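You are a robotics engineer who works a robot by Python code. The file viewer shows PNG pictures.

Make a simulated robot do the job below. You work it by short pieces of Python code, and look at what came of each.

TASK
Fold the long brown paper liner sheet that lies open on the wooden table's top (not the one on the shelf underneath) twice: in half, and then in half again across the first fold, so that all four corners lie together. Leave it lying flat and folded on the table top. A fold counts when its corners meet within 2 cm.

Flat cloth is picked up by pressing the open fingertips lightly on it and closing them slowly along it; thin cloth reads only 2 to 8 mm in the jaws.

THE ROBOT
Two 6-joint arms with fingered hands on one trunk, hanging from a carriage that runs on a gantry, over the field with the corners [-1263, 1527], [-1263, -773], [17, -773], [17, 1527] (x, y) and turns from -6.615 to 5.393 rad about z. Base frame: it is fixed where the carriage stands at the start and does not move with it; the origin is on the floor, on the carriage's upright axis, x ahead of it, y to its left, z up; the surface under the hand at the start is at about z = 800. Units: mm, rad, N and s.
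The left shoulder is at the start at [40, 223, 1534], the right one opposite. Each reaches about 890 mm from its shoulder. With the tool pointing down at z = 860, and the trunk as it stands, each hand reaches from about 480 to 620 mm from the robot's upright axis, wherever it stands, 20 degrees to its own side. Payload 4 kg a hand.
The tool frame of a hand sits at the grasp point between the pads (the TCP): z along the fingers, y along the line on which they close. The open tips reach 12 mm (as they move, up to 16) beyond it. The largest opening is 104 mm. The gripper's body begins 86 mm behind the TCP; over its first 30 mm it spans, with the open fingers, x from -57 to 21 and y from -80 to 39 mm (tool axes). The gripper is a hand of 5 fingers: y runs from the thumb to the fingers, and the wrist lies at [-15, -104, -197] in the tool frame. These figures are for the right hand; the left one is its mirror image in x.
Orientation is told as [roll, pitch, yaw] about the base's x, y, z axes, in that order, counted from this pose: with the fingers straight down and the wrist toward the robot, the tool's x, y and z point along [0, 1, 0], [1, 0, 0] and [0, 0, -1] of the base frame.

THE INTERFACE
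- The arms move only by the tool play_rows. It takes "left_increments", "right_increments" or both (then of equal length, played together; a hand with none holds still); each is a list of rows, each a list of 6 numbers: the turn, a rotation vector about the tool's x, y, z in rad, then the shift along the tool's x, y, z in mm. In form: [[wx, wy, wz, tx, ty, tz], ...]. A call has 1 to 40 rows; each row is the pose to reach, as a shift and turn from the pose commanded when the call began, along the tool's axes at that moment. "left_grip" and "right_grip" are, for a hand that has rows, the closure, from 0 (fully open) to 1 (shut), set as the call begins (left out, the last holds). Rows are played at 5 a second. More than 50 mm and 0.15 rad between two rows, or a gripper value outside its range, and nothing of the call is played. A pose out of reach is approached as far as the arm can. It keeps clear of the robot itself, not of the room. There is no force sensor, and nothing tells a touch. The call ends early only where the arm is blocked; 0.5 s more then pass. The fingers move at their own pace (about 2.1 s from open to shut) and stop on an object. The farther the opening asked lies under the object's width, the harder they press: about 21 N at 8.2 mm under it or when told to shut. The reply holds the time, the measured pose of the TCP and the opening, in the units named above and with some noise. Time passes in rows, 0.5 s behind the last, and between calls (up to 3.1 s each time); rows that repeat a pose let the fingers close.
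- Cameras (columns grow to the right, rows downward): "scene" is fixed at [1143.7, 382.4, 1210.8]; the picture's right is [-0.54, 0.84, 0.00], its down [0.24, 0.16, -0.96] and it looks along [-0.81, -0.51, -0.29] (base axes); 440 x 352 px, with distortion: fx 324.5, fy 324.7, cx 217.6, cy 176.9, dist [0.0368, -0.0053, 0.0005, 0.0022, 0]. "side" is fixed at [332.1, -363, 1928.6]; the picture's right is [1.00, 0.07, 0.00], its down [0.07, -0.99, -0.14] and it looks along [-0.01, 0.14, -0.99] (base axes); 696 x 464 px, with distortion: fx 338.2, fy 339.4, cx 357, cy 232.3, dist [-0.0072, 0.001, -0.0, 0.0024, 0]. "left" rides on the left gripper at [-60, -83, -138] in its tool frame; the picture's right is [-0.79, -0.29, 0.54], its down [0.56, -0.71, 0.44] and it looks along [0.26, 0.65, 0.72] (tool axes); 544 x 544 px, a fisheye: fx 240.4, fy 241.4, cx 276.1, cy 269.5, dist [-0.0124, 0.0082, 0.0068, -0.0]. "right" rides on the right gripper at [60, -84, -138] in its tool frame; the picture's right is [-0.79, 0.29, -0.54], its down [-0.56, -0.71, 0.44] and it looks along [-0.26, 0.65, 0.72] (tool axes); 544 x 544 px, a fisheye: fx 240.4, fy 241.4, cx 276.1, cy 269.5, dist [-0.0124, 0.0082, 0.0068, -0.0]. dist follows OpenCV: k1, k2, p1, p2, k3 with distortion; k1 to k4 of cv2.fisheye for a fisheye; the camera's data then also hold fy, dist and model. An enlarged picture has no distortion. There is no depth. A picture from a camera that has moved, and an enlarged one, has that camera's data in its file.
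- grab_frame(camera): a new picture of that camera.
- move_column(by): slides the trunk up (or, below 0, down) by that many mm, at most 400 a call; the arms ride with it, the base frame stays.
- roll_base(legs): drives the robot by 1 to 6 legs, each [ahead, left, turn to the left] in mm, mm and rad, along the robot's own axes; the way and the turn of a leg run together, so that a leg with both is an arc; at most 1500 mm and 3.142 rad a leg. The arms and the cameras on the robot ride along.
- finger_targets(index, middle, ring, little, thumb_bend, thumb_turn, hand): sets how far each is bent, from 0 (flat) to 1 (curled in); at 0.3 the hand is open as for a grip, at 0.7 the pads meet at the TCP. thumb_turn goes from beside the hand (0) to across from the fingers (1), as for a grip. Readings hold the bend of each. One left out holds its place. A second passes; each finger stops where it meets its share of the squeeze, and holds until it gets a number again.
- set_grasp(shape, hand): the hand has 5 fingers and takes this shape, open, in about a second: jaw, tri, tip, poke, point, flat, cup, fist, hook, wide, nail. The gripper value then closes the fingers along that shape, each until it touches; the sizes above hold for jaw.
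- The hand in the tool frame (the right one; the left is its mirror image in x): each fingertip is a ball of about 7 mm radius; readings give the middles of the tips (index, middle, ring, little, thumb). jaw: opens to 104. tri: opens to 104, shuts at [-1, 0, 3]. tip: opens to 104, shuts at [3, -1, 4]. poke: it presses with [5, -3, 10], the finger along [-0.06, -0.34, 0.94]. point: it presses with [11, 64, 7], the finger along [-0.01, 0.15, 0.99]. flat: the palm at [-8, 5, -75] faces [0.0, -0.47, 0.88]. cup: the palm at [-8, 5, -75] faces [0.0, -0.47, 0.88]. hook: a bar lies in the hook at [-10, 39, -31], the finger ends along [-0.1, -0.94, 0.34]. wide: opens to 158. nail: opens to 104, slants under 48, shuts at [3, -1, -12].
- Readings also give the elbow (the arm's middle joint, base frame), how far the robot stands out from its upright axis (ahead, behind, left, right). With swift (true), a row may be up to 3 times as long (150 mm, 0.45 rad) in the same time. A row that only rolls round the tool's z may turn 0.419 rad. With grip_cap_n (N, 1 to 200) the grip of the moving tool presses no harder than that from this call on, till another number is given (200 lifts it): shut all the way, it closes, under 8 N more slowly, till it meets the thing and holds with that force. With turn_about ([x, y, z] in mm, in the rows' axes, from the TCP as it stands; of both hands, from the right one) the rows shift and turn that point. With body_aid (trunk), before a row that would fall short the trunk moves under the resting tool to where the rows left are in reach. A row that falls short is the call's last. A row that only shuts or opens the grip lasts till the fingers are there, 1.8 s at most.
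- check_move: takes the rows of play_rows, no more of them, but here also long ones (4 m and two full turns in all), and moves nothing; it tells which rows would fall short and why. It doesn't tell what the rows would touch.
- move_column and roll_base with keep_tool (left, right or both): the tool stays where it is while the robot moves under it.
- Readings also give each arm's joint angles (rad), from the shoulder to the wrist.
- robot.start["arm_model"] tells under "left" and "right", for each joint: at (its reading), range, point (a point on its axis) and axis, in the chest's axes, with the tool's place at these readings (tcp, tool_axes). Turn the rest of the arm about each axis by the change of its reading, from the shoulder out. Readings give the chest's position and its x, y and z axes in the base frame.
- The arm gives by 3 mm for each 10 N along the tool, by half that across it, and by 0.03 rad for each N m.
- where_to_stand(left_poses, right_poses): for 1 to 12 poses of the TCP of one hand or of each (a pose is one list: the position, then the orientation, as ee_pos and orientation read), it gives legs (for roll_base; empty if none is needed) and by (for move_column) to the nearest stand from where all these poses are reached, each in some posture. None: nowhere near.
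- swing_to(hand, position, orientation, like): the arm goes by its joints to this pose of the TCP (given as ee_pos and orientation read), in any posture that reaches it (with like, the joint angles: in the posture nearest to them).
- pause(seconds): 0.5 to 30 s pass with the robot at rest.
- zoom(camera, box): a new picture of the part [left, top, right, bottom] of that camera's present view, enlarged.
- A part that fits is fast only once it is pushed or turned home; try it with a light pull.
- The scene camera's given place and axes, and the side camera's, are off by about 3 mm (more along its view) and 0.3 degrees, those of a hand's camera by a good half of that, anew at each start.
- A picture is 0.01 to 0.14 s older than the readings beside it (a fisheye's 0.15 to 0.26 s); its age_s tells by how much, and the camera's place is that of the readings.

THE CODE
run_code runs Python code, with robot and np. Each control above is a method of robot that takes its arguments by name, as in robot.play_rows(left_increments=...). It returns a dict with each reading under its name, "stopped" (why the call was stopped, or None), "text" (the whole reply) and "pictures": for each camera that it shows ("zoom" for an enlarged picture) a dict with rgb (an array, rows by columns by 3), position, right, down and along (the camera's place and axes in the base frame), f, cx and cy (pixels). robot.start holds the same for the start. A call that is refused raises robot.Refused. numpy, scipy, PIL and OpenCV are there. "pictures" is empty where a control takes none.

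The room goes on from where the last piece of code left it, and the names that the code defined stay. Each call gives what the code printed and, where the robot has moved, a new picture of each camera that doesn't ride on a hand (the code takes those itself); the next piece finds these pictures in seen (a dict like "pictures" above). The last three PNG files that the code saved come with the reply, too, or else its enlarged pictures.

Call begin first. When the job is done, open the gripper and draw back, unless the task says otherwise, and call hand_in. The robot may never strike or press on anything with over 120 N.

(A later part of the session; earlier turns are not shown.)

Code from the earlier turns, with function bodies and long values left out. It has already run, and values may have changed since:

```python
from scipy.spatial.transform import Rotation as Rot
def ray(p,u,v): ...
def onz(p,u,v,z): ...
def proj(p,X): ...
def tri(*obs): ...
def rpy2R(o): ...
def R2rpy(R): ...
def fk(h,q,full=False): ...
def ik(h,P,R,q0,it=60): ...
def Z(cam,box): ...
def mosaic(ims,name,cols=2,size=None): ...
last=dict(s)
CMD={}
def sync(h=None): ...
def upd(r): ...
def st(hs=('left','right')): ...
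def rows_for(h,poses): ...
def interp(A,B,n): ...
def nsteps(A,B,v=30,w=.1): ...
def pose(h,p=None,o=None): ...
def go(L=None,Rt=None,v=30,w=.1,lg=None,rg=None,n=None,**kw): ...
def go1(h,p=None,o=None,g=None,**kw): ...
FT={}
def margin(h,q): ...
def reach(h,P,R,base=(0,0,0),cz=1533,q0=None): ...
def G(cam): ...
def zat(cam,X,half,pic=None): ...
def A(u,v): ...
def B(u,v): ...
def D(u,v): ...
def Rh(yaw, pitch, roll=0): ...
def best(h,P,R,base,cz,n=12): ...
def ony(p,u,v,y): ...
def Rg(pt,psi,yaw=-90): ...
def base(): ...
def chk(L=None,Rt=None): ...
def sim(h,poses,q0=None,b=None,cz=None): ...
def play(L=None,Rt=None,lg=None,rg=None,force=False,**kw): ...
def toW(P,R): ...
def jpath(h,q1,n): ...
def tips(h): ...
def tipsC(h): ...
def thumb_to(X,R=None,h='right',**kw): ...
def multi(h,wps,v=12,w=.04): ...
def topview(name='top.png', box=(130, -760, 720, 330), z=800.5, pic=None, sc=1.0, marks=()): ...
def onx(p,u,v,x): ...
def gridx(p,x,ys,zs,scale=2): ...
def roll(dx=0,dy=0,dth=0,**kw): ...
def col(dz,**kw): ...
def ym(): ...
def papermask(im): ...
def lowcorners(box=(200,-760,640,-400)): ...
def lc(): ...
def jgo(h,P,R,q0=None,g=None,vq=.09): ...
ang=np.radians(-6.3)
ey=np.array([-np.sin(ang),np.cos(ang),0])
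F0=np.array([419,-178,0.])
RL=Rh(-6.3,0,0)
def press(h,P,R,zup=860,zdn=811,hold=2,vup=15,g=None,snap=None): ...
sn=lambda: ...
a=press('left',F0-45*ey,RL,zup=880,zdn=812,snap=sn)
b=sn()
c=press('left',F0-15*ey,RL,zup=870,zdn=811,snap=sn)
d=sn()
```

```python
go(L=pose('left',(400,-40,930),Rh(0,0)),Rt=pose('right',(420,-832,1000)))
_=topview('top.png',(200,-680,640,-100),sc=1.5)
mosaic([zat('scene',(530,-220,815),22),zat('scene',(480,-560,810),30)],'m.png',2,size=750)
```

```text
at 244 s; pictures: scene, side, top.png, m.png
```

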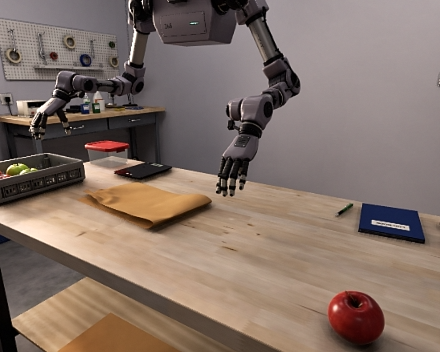

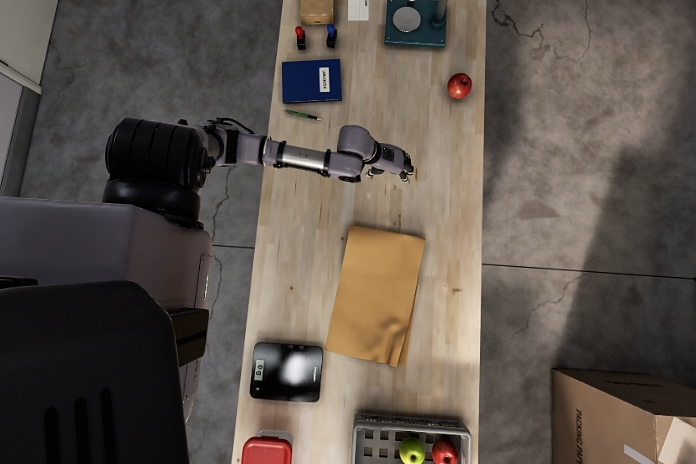

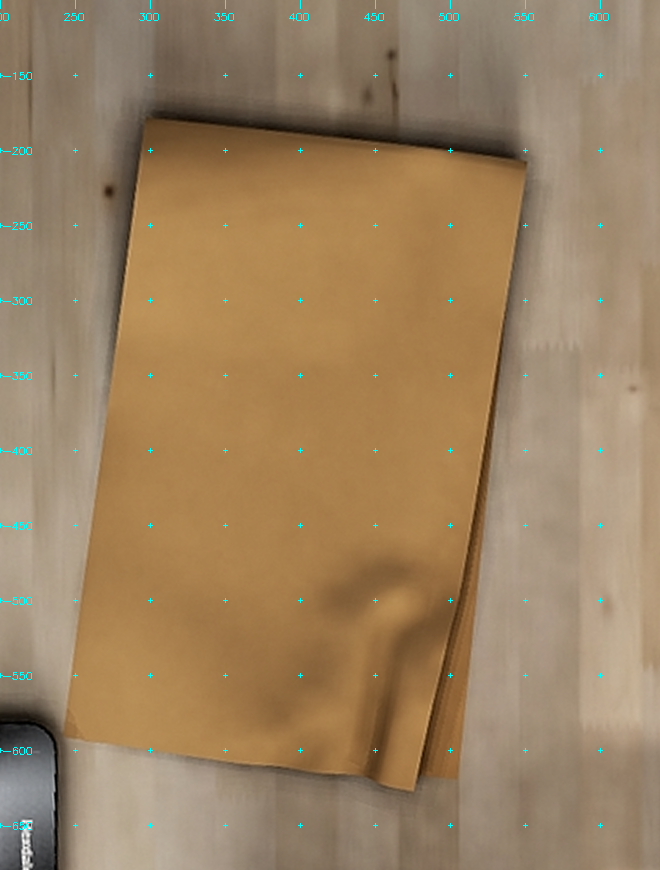

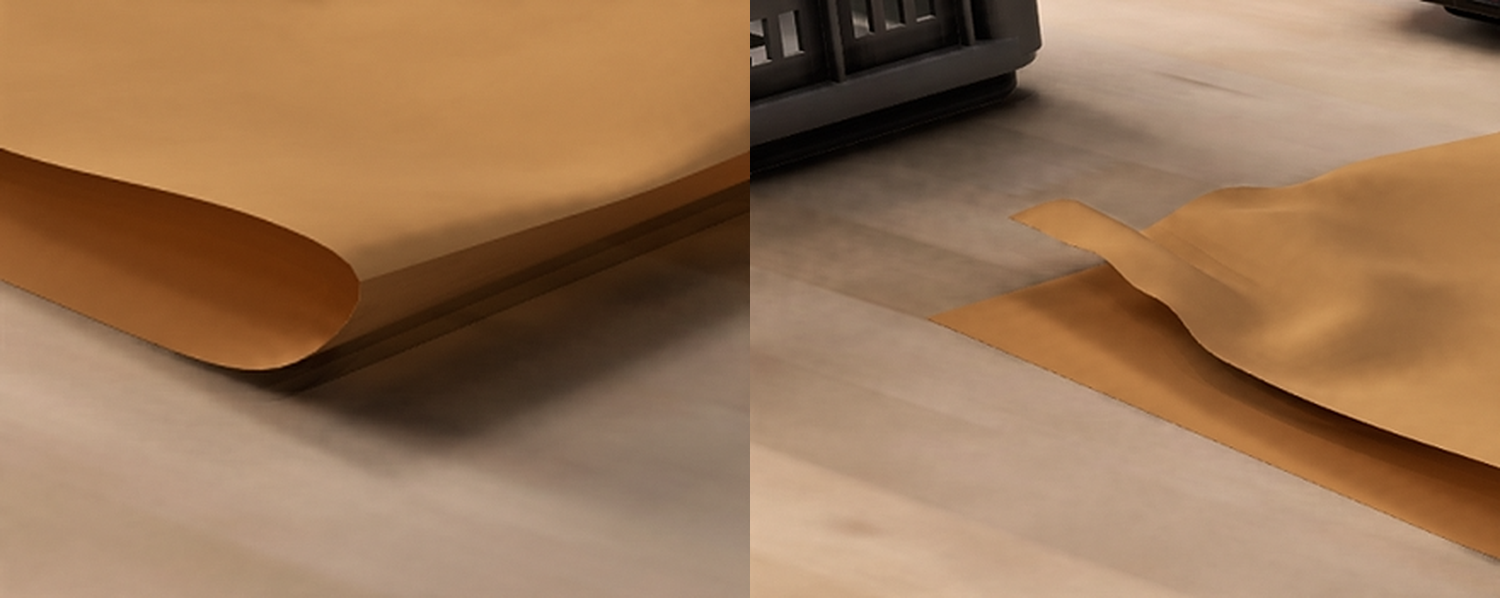

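```python
ang=np.radians(-6.8);ex=np.array([np.cos(ang),np.sin(ang),0]);ey=np.array([-np.sin(ang),np.cos(ang),0])
F0=np.array([421,-190,0.]);RL=Rh(-6.8,0,0)
def sn2():
    return [zat('scene',(440,-200,810),45),zat('side',(390,-560,810),60),G('left')]
a=press('left',F0-14*ey-25*ex,RL,zup=870,zdn=808,hold=10,snap=sn2)
b=sn2()
mosaic([a[0],a[1],b[0],b[1]],'m.png',2,size=750)
mosaic([a[2],b[2]],'a.png',2,size=750)
```

```text
pressed [395.6, -201.7, 811.0] 97.0
at 254 s; pictures: scene, side, m.png, a.png
```

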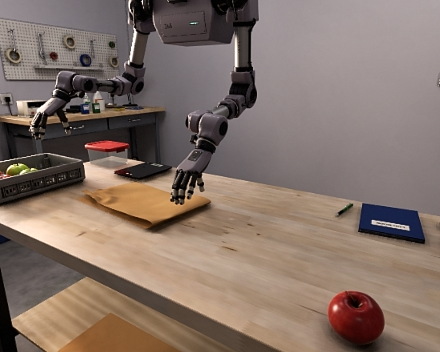

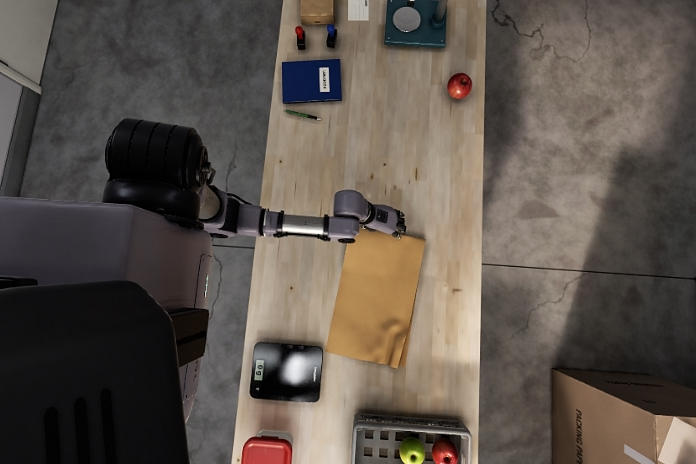

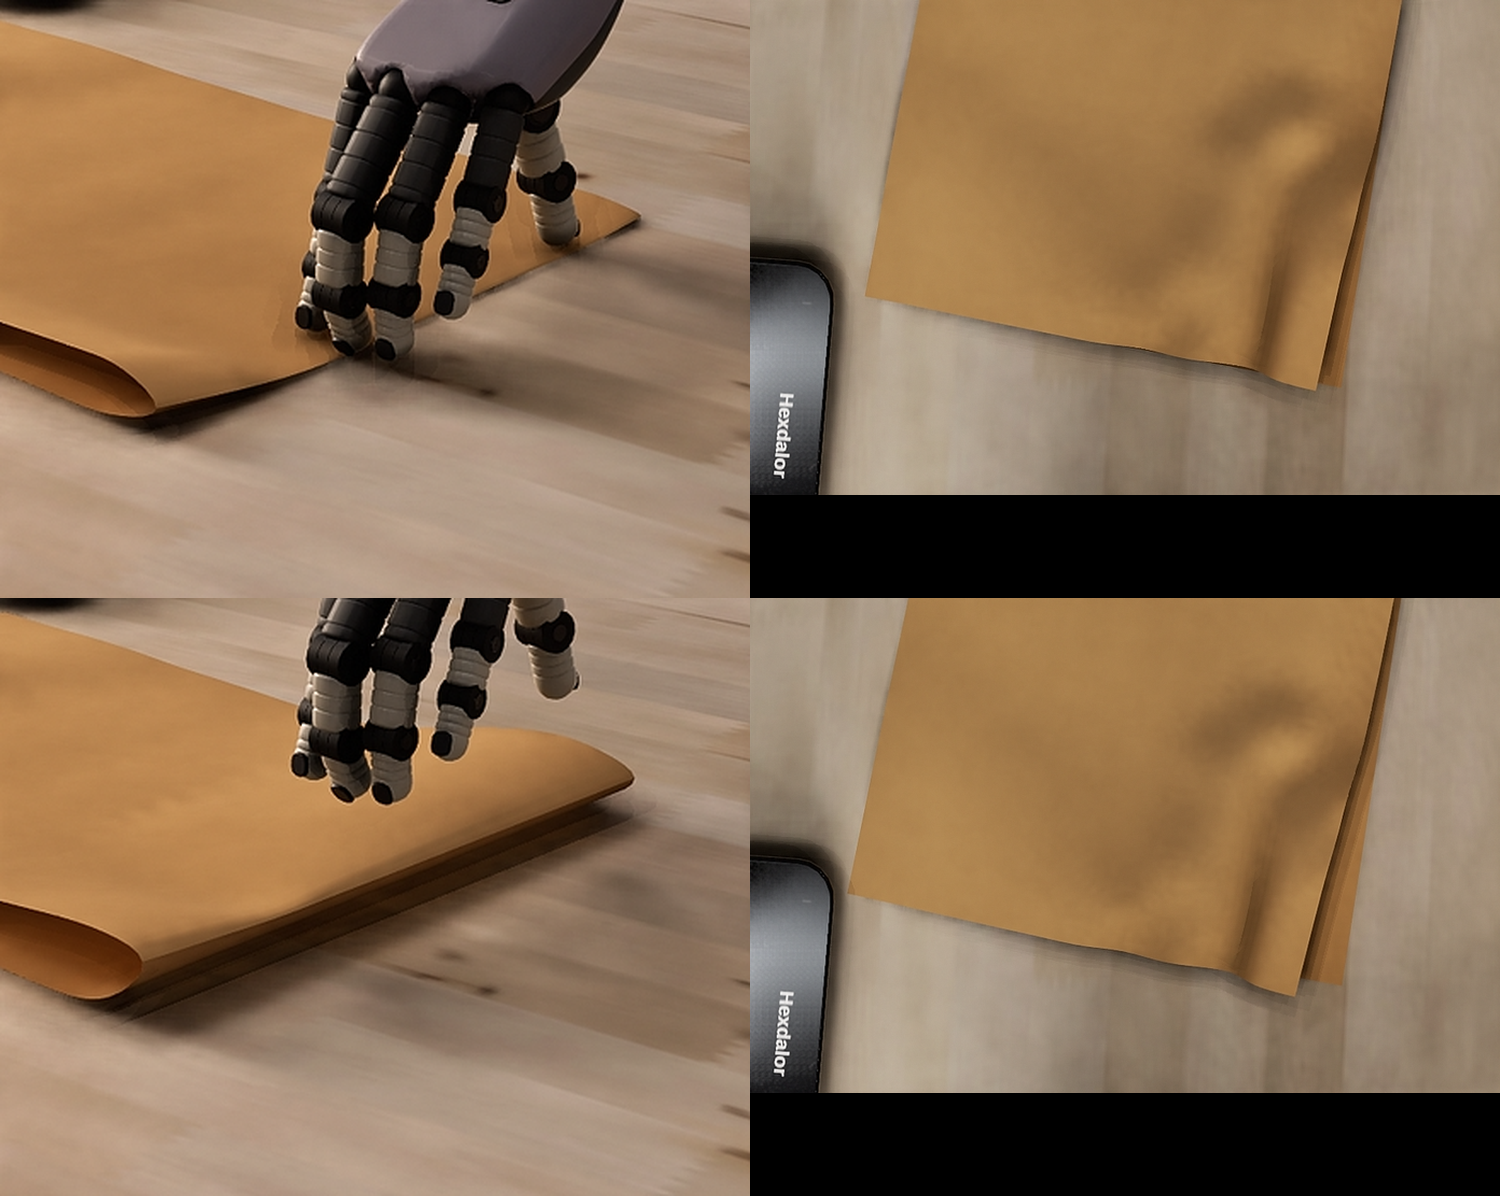

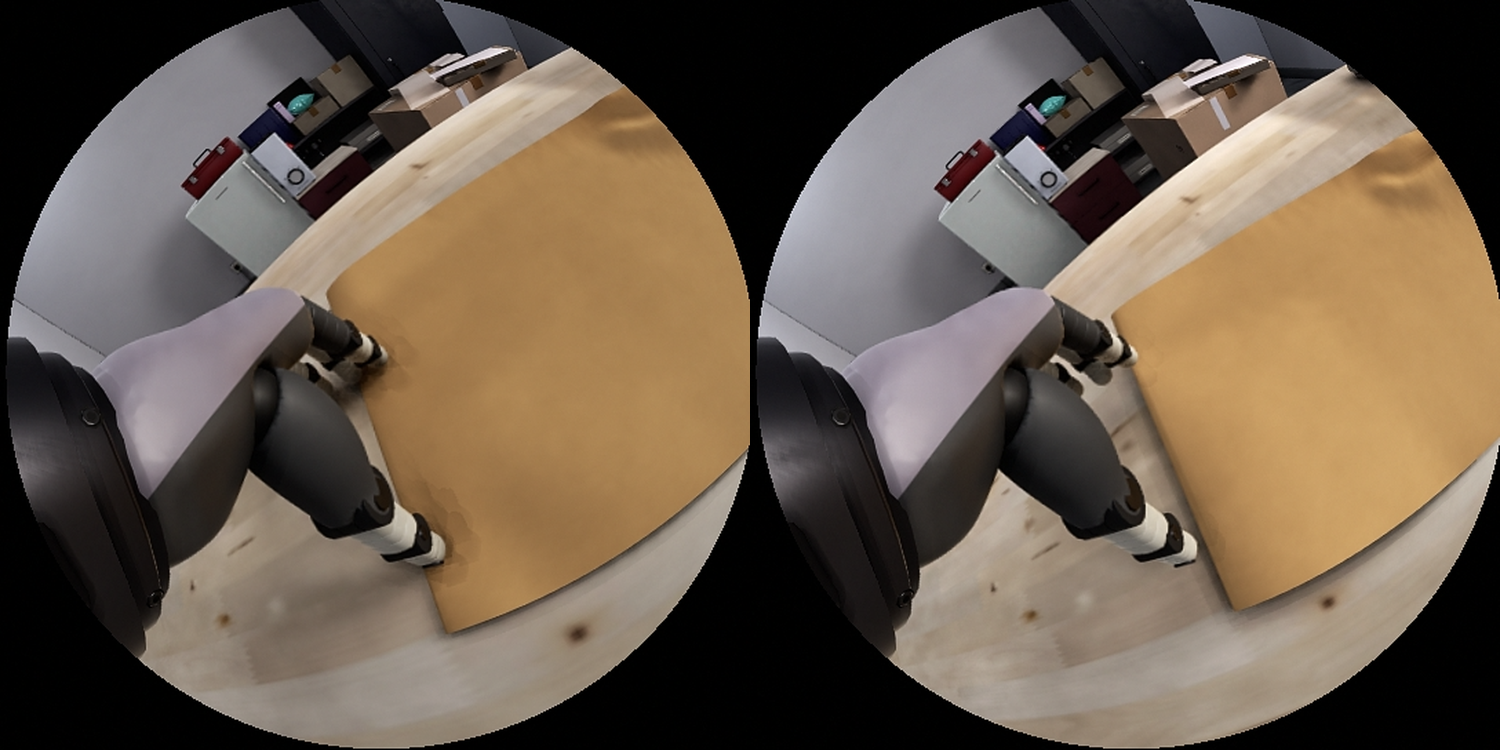

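```python
go(L=pose('left',(410,-130,930)),Rt=pose('right',(420,-760,1000)))
roll(0,70);print(base())
RC=Rh(-96.8,8,0)@Rot.from_euler('y',np.radians(-4)).as_matrix()
print((np.array(FT[.3])*[-1,1,1]@RC.T).round(1))
jgo('left',(420,-130,920),RC,q0=[0,.3,0,1.6,.5,-1.4,-1.3],g=.3)
jgo('right',(400,-600,930),Rh(10,0,8),g=0)
st()
_=topview('top.png',(200,-680,640,-100),sc=1.5)
mosaic([zat('scene',(440,-200,810),45),G('left')],'m.png',2,size=750)
```

```text
((12.1, -380.6, 0.001), 1487.3)
[[-14.3 -40.2  -8.7]
 [  5.3 -43.1 -10.3]
 [ 24.1 -46.6  -7.8]
 [ 47.1 -48.7   1.9]
 [  4.3  44.3   3. ]]
min z 902.0
min z 930.0
left [ 419.6 -132.8  920.4] [-0.07   0.146 -1.69 ] w 73.6 err [-0.4 -2.8  0.4] q [0.187, 0.084, 0.0, 1.487, 0.581, -1.78, -1.593]
right [ 398.7 -599.8  927.6] [ 0.139 -0.001  0.176] w 95.2 err [-1.3  0.2 -2.4] q [-0.272, 0.007, 0.0, 1.904, 0.255, -1.016, -0.185]
at 267 s; pictures: scene, side, top.png, m.png
```

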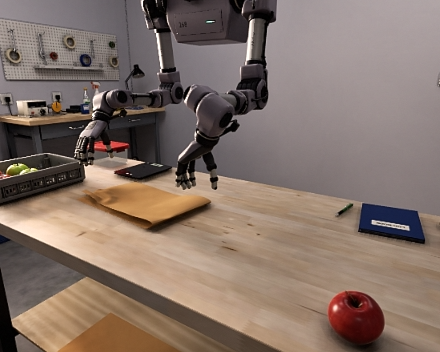

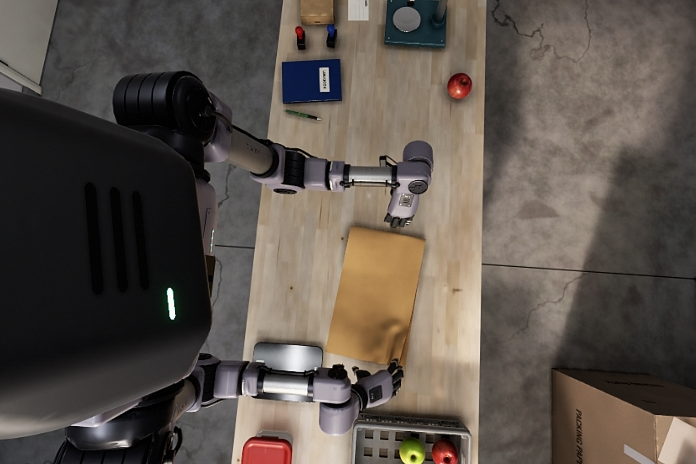

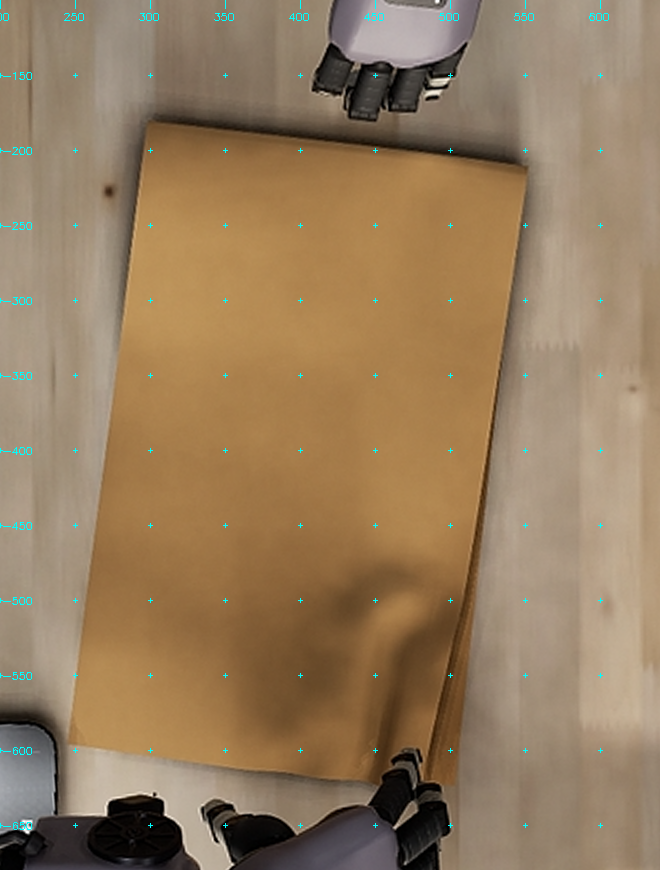

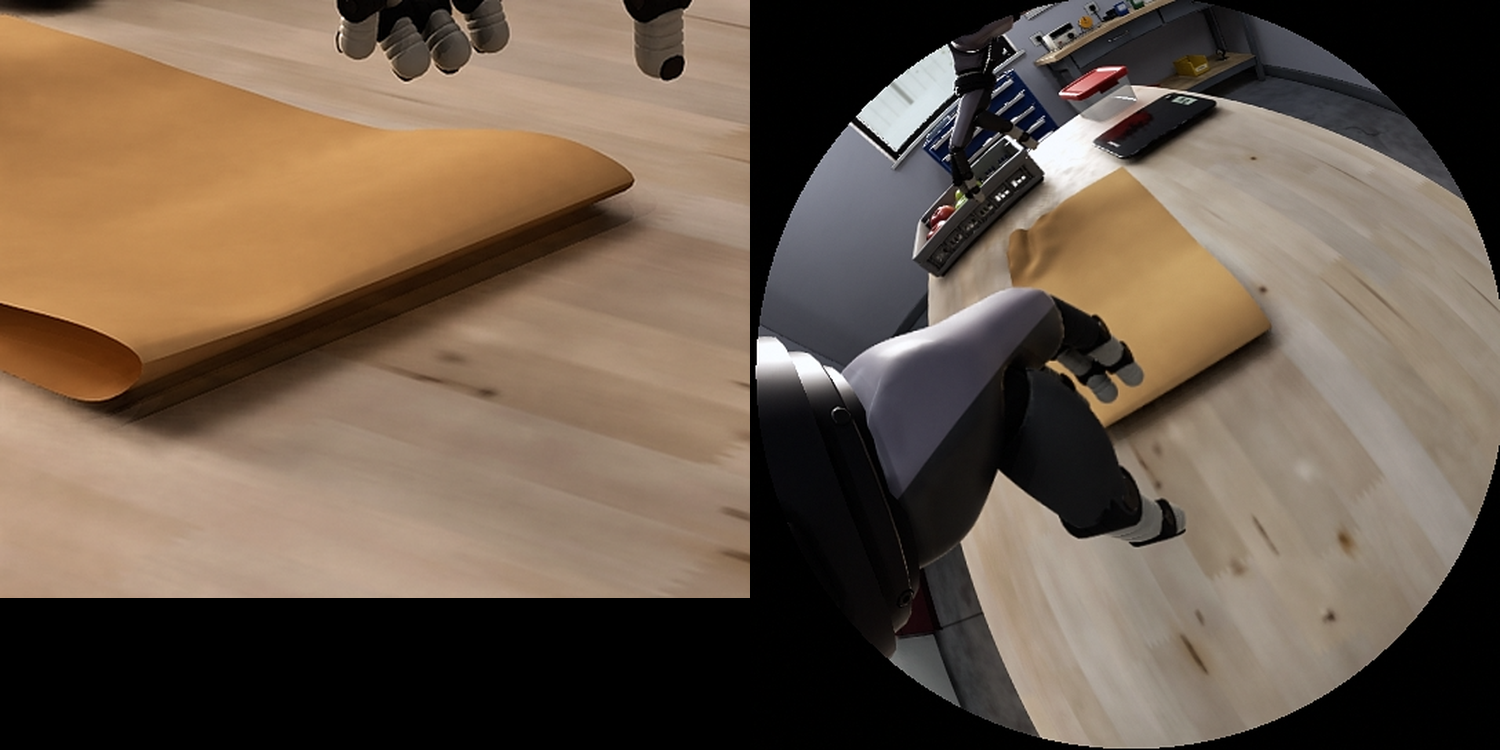

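```python
F0=np.array([423,-196,0.])
def mid_off(h,R,k=1): return R@np.array(last[h+'_fingertips'][k])
def tip_to(h,X,R,k=1,**kw): return go1(h,np.array(X,float)-mid_off(h,R,k),R,**kw)
OFFL=mid_off('left',RC);print(OFFL)
def lp(X,**kw): return go1('left',np.array(X,float)-OFFL,RC,**kw)
X=F0-14*ey-45*ex
lp((X[0],X[1],860),v=25);lp((X[0],X[1],820),v=8);lp((X[0],X[1],804.5),v=4)
print(tips('left').round(1))
a=sn2();mosaic(a,'m.png',2,size=750)
```

```text
[  5.19378047 -43.45195433 -10.65280757]
[[ 357.1 -202.   808.5]
 [ 375.6 -203.6  807.7]
 [ 395.6 -206.8  808.8]
 [ 418.4 -211.4  820.9]
 [ 375.9 -117.4  820. ]]
at 273 s; pictures: scene, side, m.png
```

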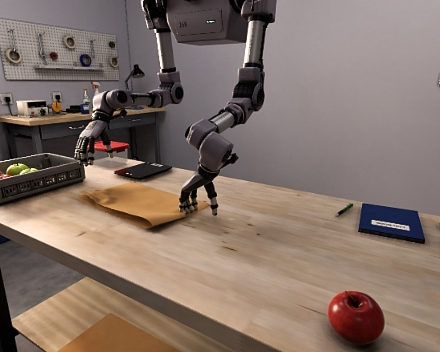

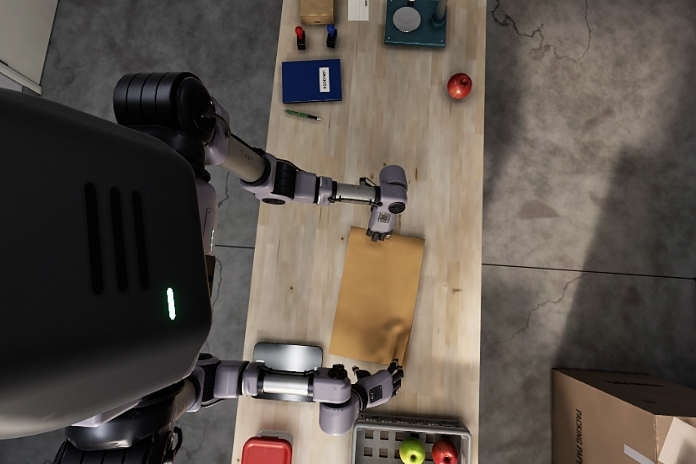

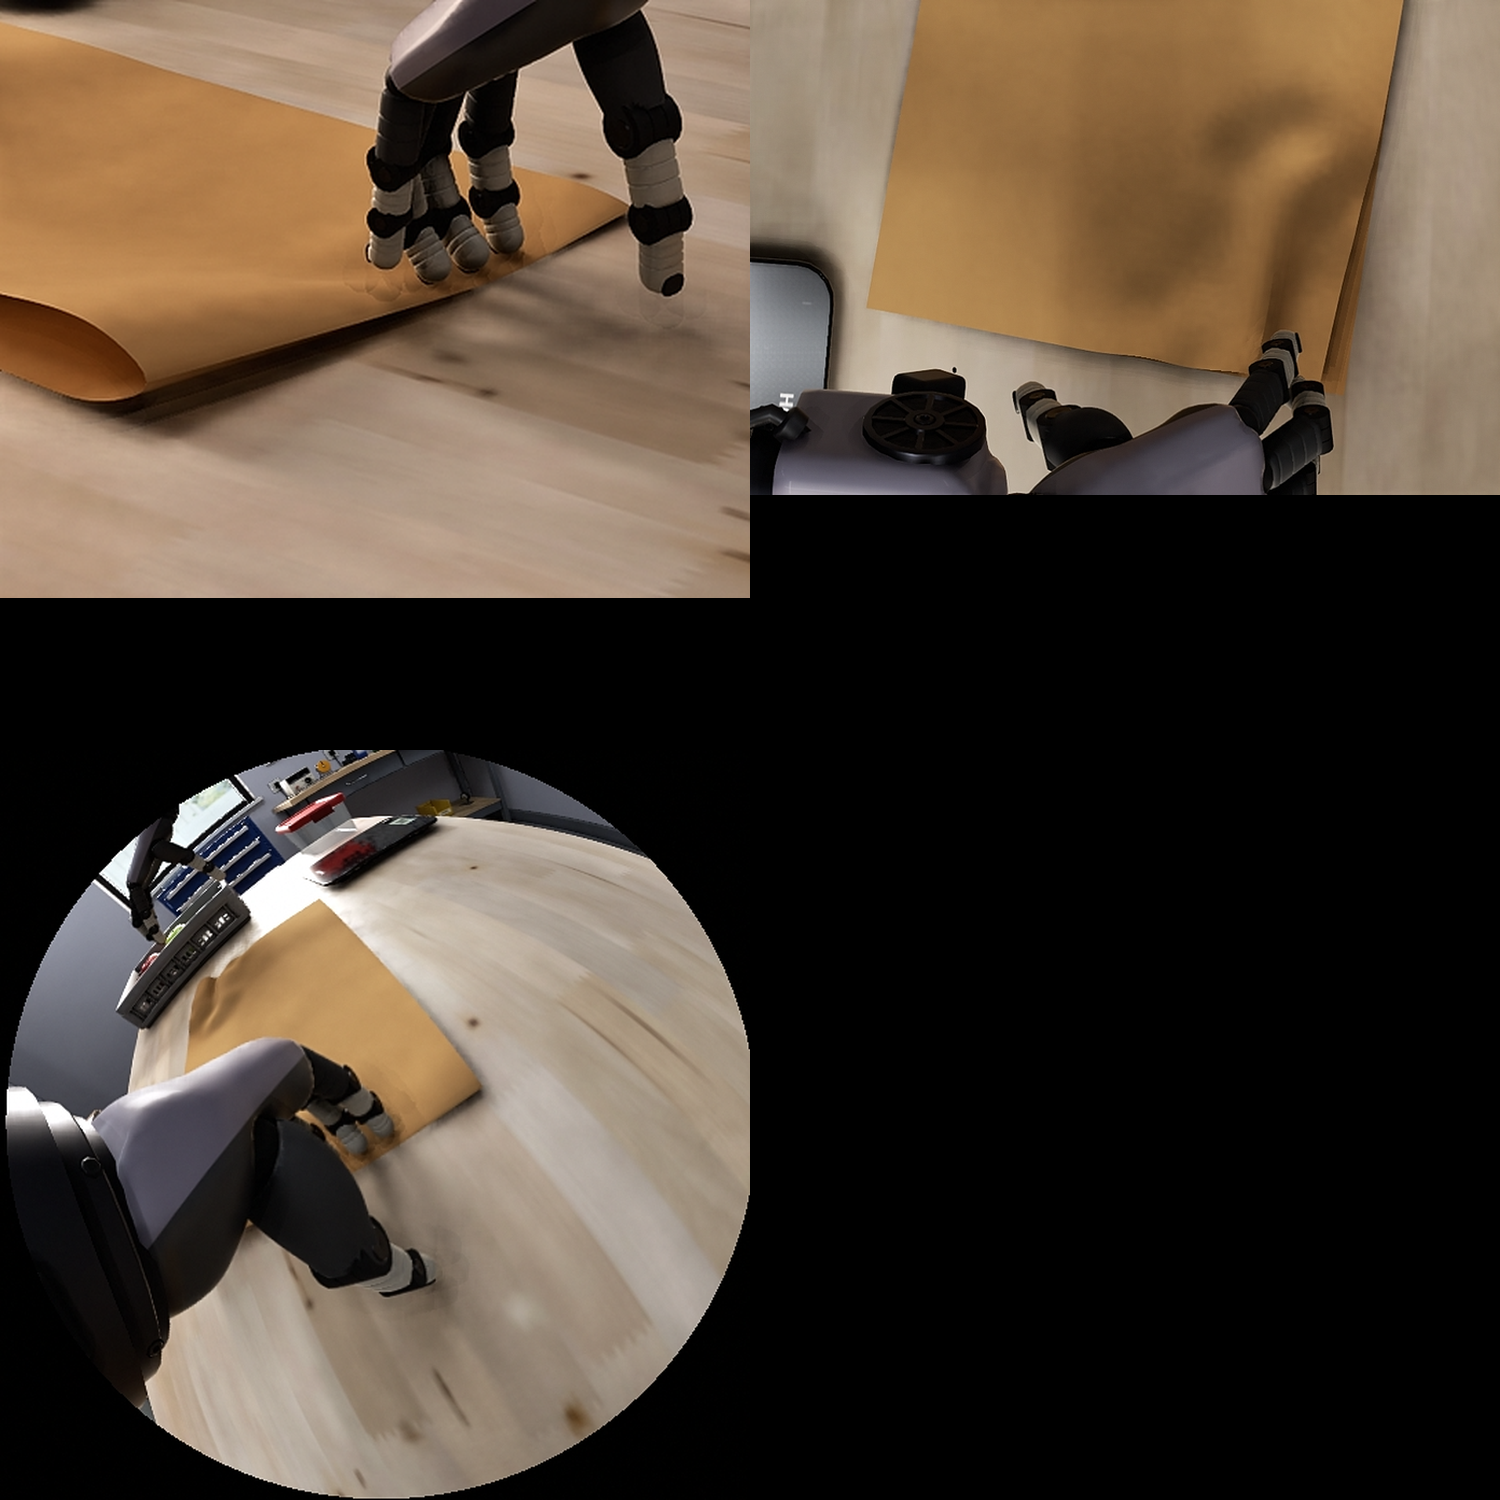

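```python
RP=Rh(10,-2.2,8)
go1('right',(385,-570,860),RP,v=20);go1('right',(385,-570,830),RP,v=8);go1('right',(385,-570,809.5),RP,v=4)
print(tips('right').round(1))
def lpress_seq(pts,zup=835,zdn=803.5,hold=1):
    pp=[];A_=CMD['left']
    for X in pts:
        up0=(np.array([A_[0][0],A_[0][1],zup-OFFL[2]]),RC)
        up=(np.array([X[0],X[1],zup])-OFFL,RC);mid=(np.array([X[0],X[1],814])-OFFL,RC);dn=(np.array([X[0],X[1],zdn])-OFFL,RC)
        pp+=interp(A_,up0,nsteps(A_,up0,16))+interp(up0,up,nsteps(up0,up,30))+[up]+interp(up,mid,2)+interp(mid,dn,3)+[dn]*hold
        A_=dn
    up0=(np.array([A_[0][0],A_[0][1],zup+25-OFFL[2]]),RC)
    pp+=interp(A_,up0,4)
    play(L=pp)
lpress_seq([F0-14*ey+s_*ex for s_ in (-98,12,60,98)],zup=845)
a=zat('scene',(440,-200,810),45)
lpress_seq([F0-20*ey+s_*ex for s_ in (88,30,-30,-88)])
b=zat('scene',(440,-200,810),45)
mosaic([a,b,zat('scene',(530,-220,815),22),G('left')],'m.png',2,size=750)
```

```text
[[ 439.4 -549.7  812.2]
 [ 443.4 -568.7  808.2]
 [ 447.4 -589.8  808.5]
 [ 447.5 -617.2  824.9]
 [ 325.2 -581.1  808.1]]
Traceback (most recent call last):
  File "code55", line 15, in <module>
    lpress_seq([F0-14*ey+s_*ex for s_ in (-98,12,60,98)],zup=845)
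    ~~~~~~~~~~^^^^^^^^^^^^^^^^^^^^^^^^^^^^^^^^^^^^^^^^^^^^^^^^^^^
  File "code55", line 14, in lpress_seq
    play(L=pp)
    ~~~~^^^^^^
  File "code21", line 17, in play
    if 'fall short' in t and 'would fall short' in t: raise RuntimeError(t[:500])
                                                      ^^^^^^^^^^^^^^^^^^^^^^^^^^^
RuntimeError: left hand would fall short: row 5, 6, 7, 8, 9, 10, 11 (row 5: the arm is stretched; short by 6.0 mm and 0.0 rad; another posture of the arm reaches the last pose; with body_aid the robot looks for a place from which the rows are in reach)
left fingertips at the last pose, as now bent (base frame): [[499.0, -220.0, 871.0], [518.0, -222.0, 870.0], [538.0, -225.0, 872.0], [561.0, -229.0, 884.0], [519.0, -135.0, 884.0]]
at 289 s; pictures: scene, side
```

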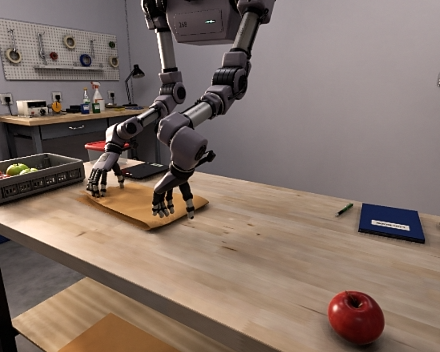

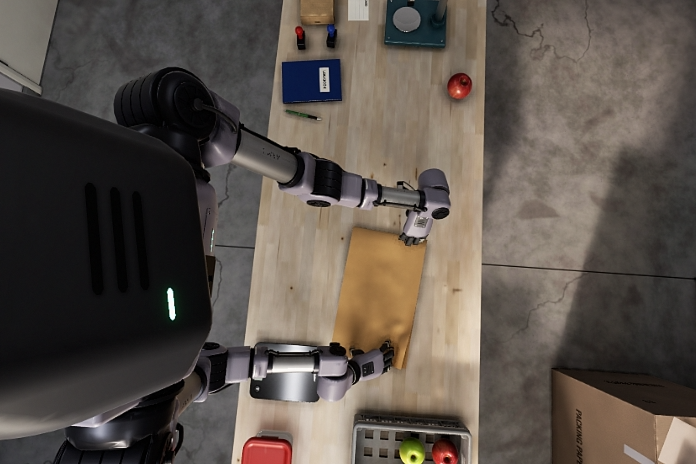

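```python
st()
go1('left',CMD['left'][0]+[-20,0,35],v=12)
pinR=CMD['right']
col(-50,keep_tool='both');st();print(base())
go(Rt=pinR,n=2)
lpress_seq([F0-14*ey+s_*ex for s_ in (98,)],zup=845)
a=zat('scene',(440,-200,810),45)
lpress_seq([F0-21*ey+s_*ex for s_ in (88,30,-30,-88)])
b=zat('scene',(440,-200,810),45)
mosaic([a,b,zat('scene',(530,-220,815),22),G('left')],'m.png',2,size=750)
```

```text
left [ 476.1 -174.   842.5] [-0.071  0.141 -1.692] w 73.6 err [ 0.4 -0.4  0.7] q [0.463, -0.012, 0.0, 0.831, 0.487, -1.44, -1.765]
right [ 385.4 -571.9  811.8] [ 0.131 -0.034  0.178] w 92.0 err [ 0.4 -1.9  2.3] q [-0.232, -0.063, 0.0, 1.487, 0.302, -0.623, -0.353]
left [ 456.2 -174.4  876.3] [-0.07   0.141 -1.69 ] w 73.6 err [0. 0. 0.] q [0.297, -0.017, 0.0, 1.356, 0.485, -1.758, -1.595]
right [ 385.6 -571.9  812. ] [ 0.132 -0.039  0.177] w 91.8 err [0. 0. 0.] q [-0.286, -0.075, 0.0, 1.686, 0.246, -0.763, -0.298]
((12.1, -380.2, 0.001), 1440.2)
at 309 s; pictures: scene, side, m.png
```

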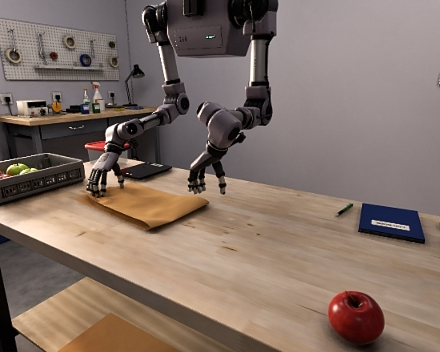

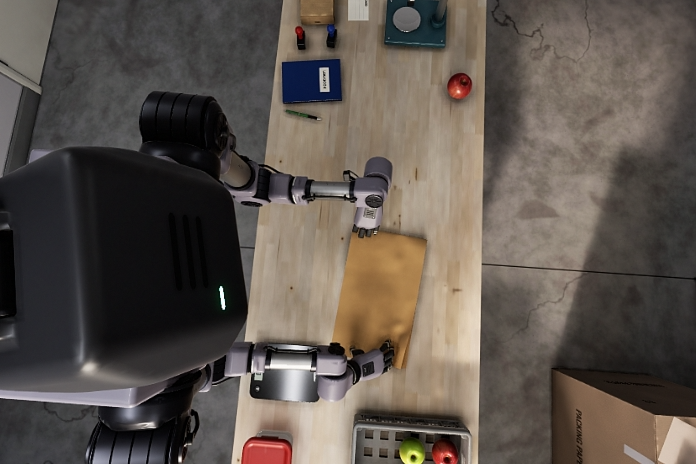

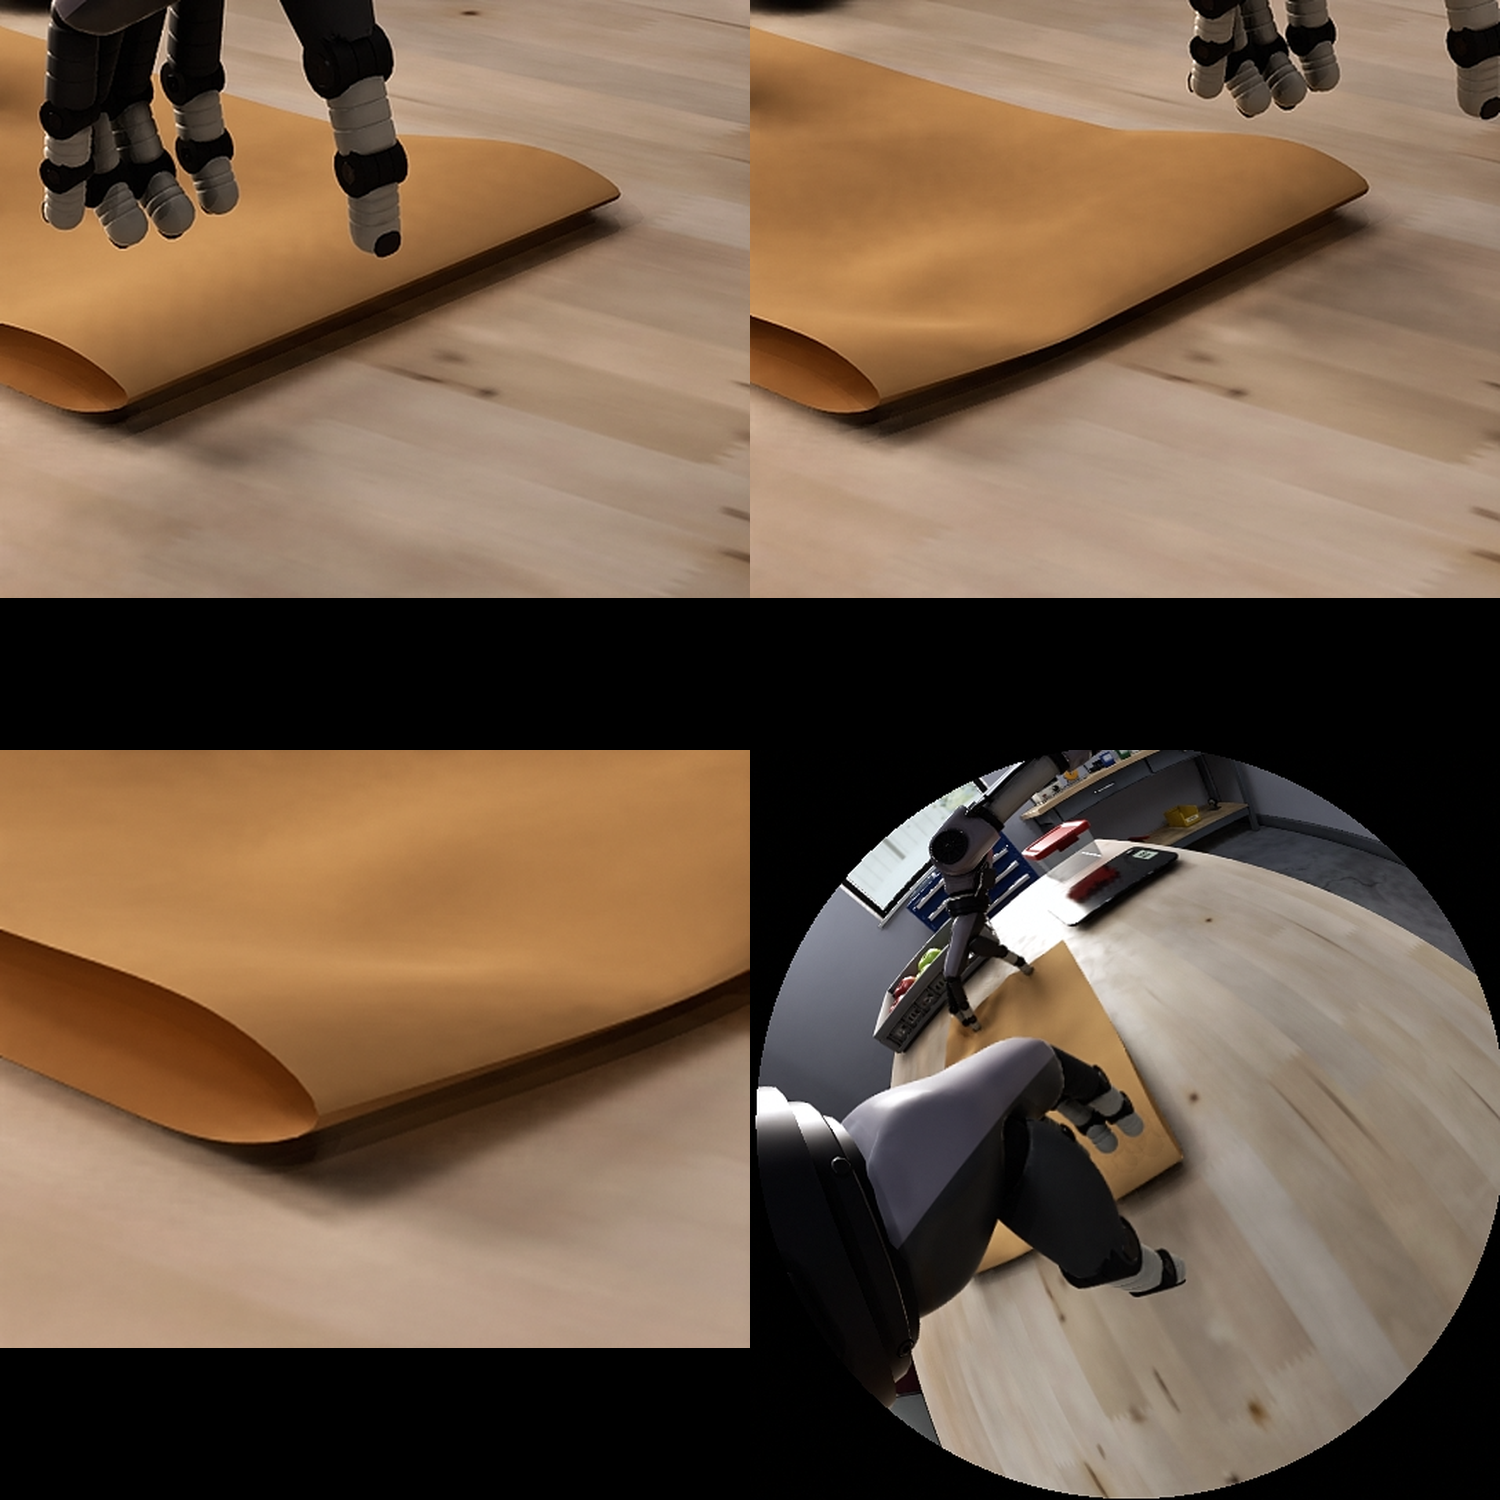

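```python
go1('left',(400,-40,880),v=25)
_=topview('top.png',(230,-420,620,-120),sc=2.5)
c=G('left');a=zat('scene',(440,-200,810),45)
mosaic([a,zat('left',(400,-200,810),90,c)],'m.png',2,size=750)
```

```text
at 315 s; pictures: scene, side, top.png, m.png
```

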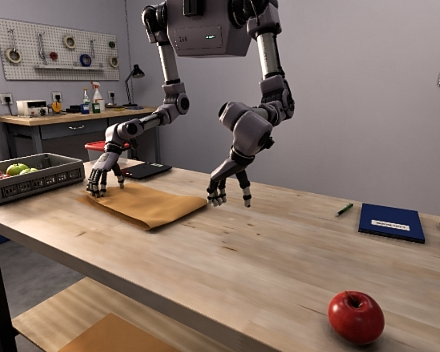

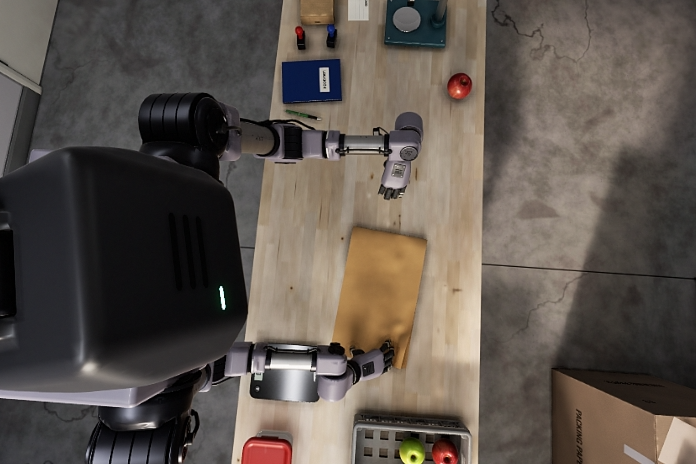

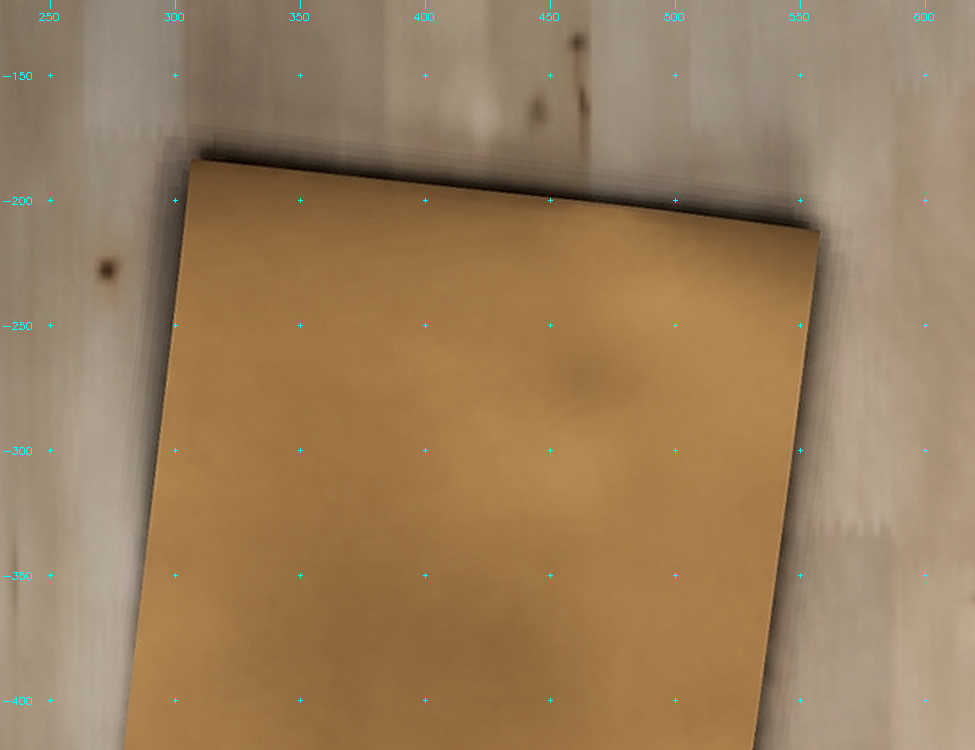

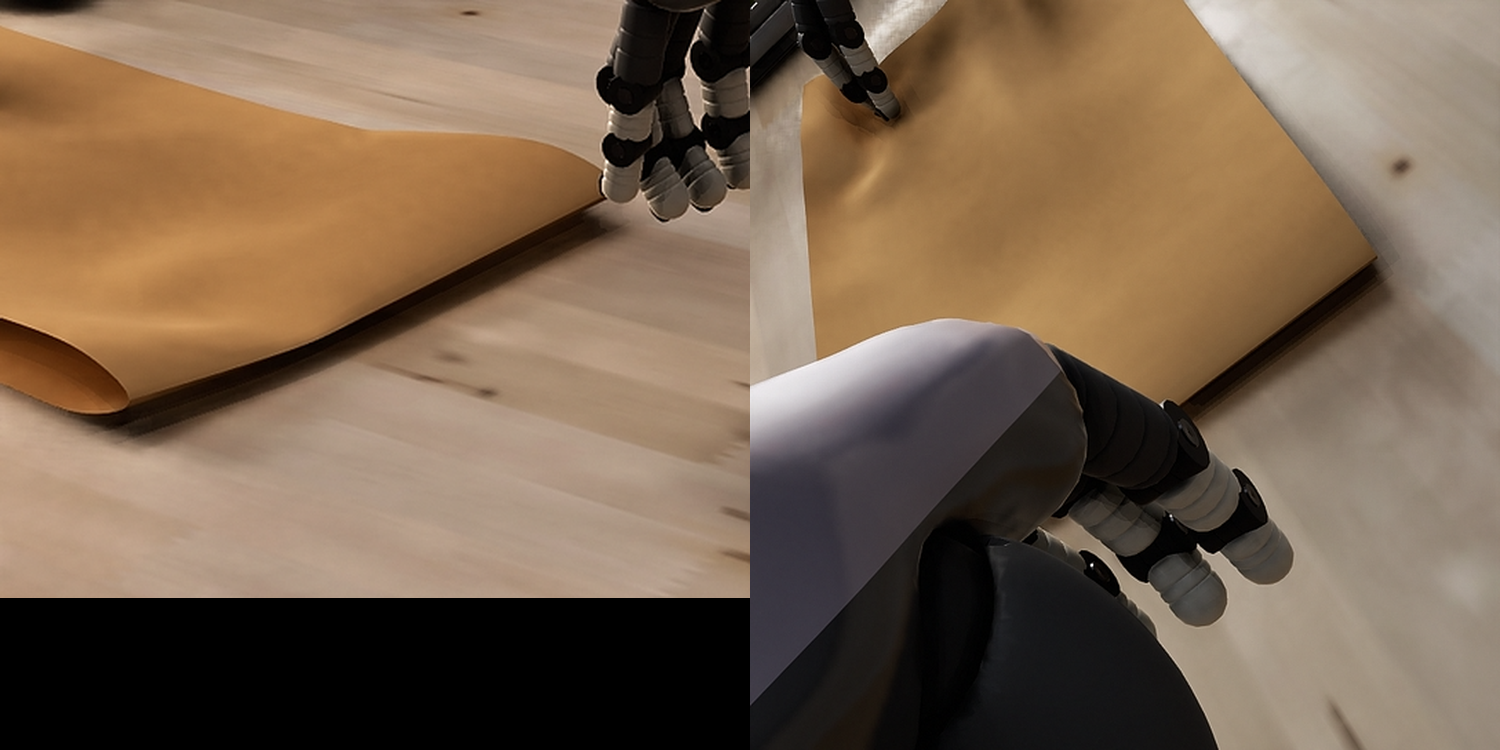

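```python
ang=np.radians(-6.4);ex=np.array([np.cos(ang),np.sin(ang),0]);ey=np.array([-np.sin(ang),np.cos(ang),0])
F0=np.array([430.5,-199,0.])
X=F0-12*ey+96*ex
zf=lambda: zat('scene',(520,-215,812),24)
a=zf()
lp((X[0],X[1],850),v=25);lp((X[0],X[1],815),v=10);lp((X[0],X[1],799),v=4);print(tips('left').round(1));st(['left'])
b=zf()
lp((X[0],X[1],870),v=15);c=zf()
lp((X[0],X[1],815),v=15);lp((X[0],X[1],799),v=4);upd(robot.pause(seconds=8))
lp((X[0],X[1],870),v=15);d=zf()
mosaic([a,b,c,d],'m.png',2,size=750)
```

```text
[[ 506.  -218.7  809. ]
 [ 525.7 -221.4  807.7]
 [ 545.6 -225.1  808.8]
 [ 568.4 -229.6  821. ]
 [ 526.3 -135.4  818.8]]
left [ 521.  -179.   816.5] [-0.069  0.118 -1.697] w 72.1 err [ 1.6 -0.8  6.8] q [0.686, -0.012, 0.0, 0.518, 0.518, -1.37, -1.819]
at 336 s; pictures: scene, side, m.png
```

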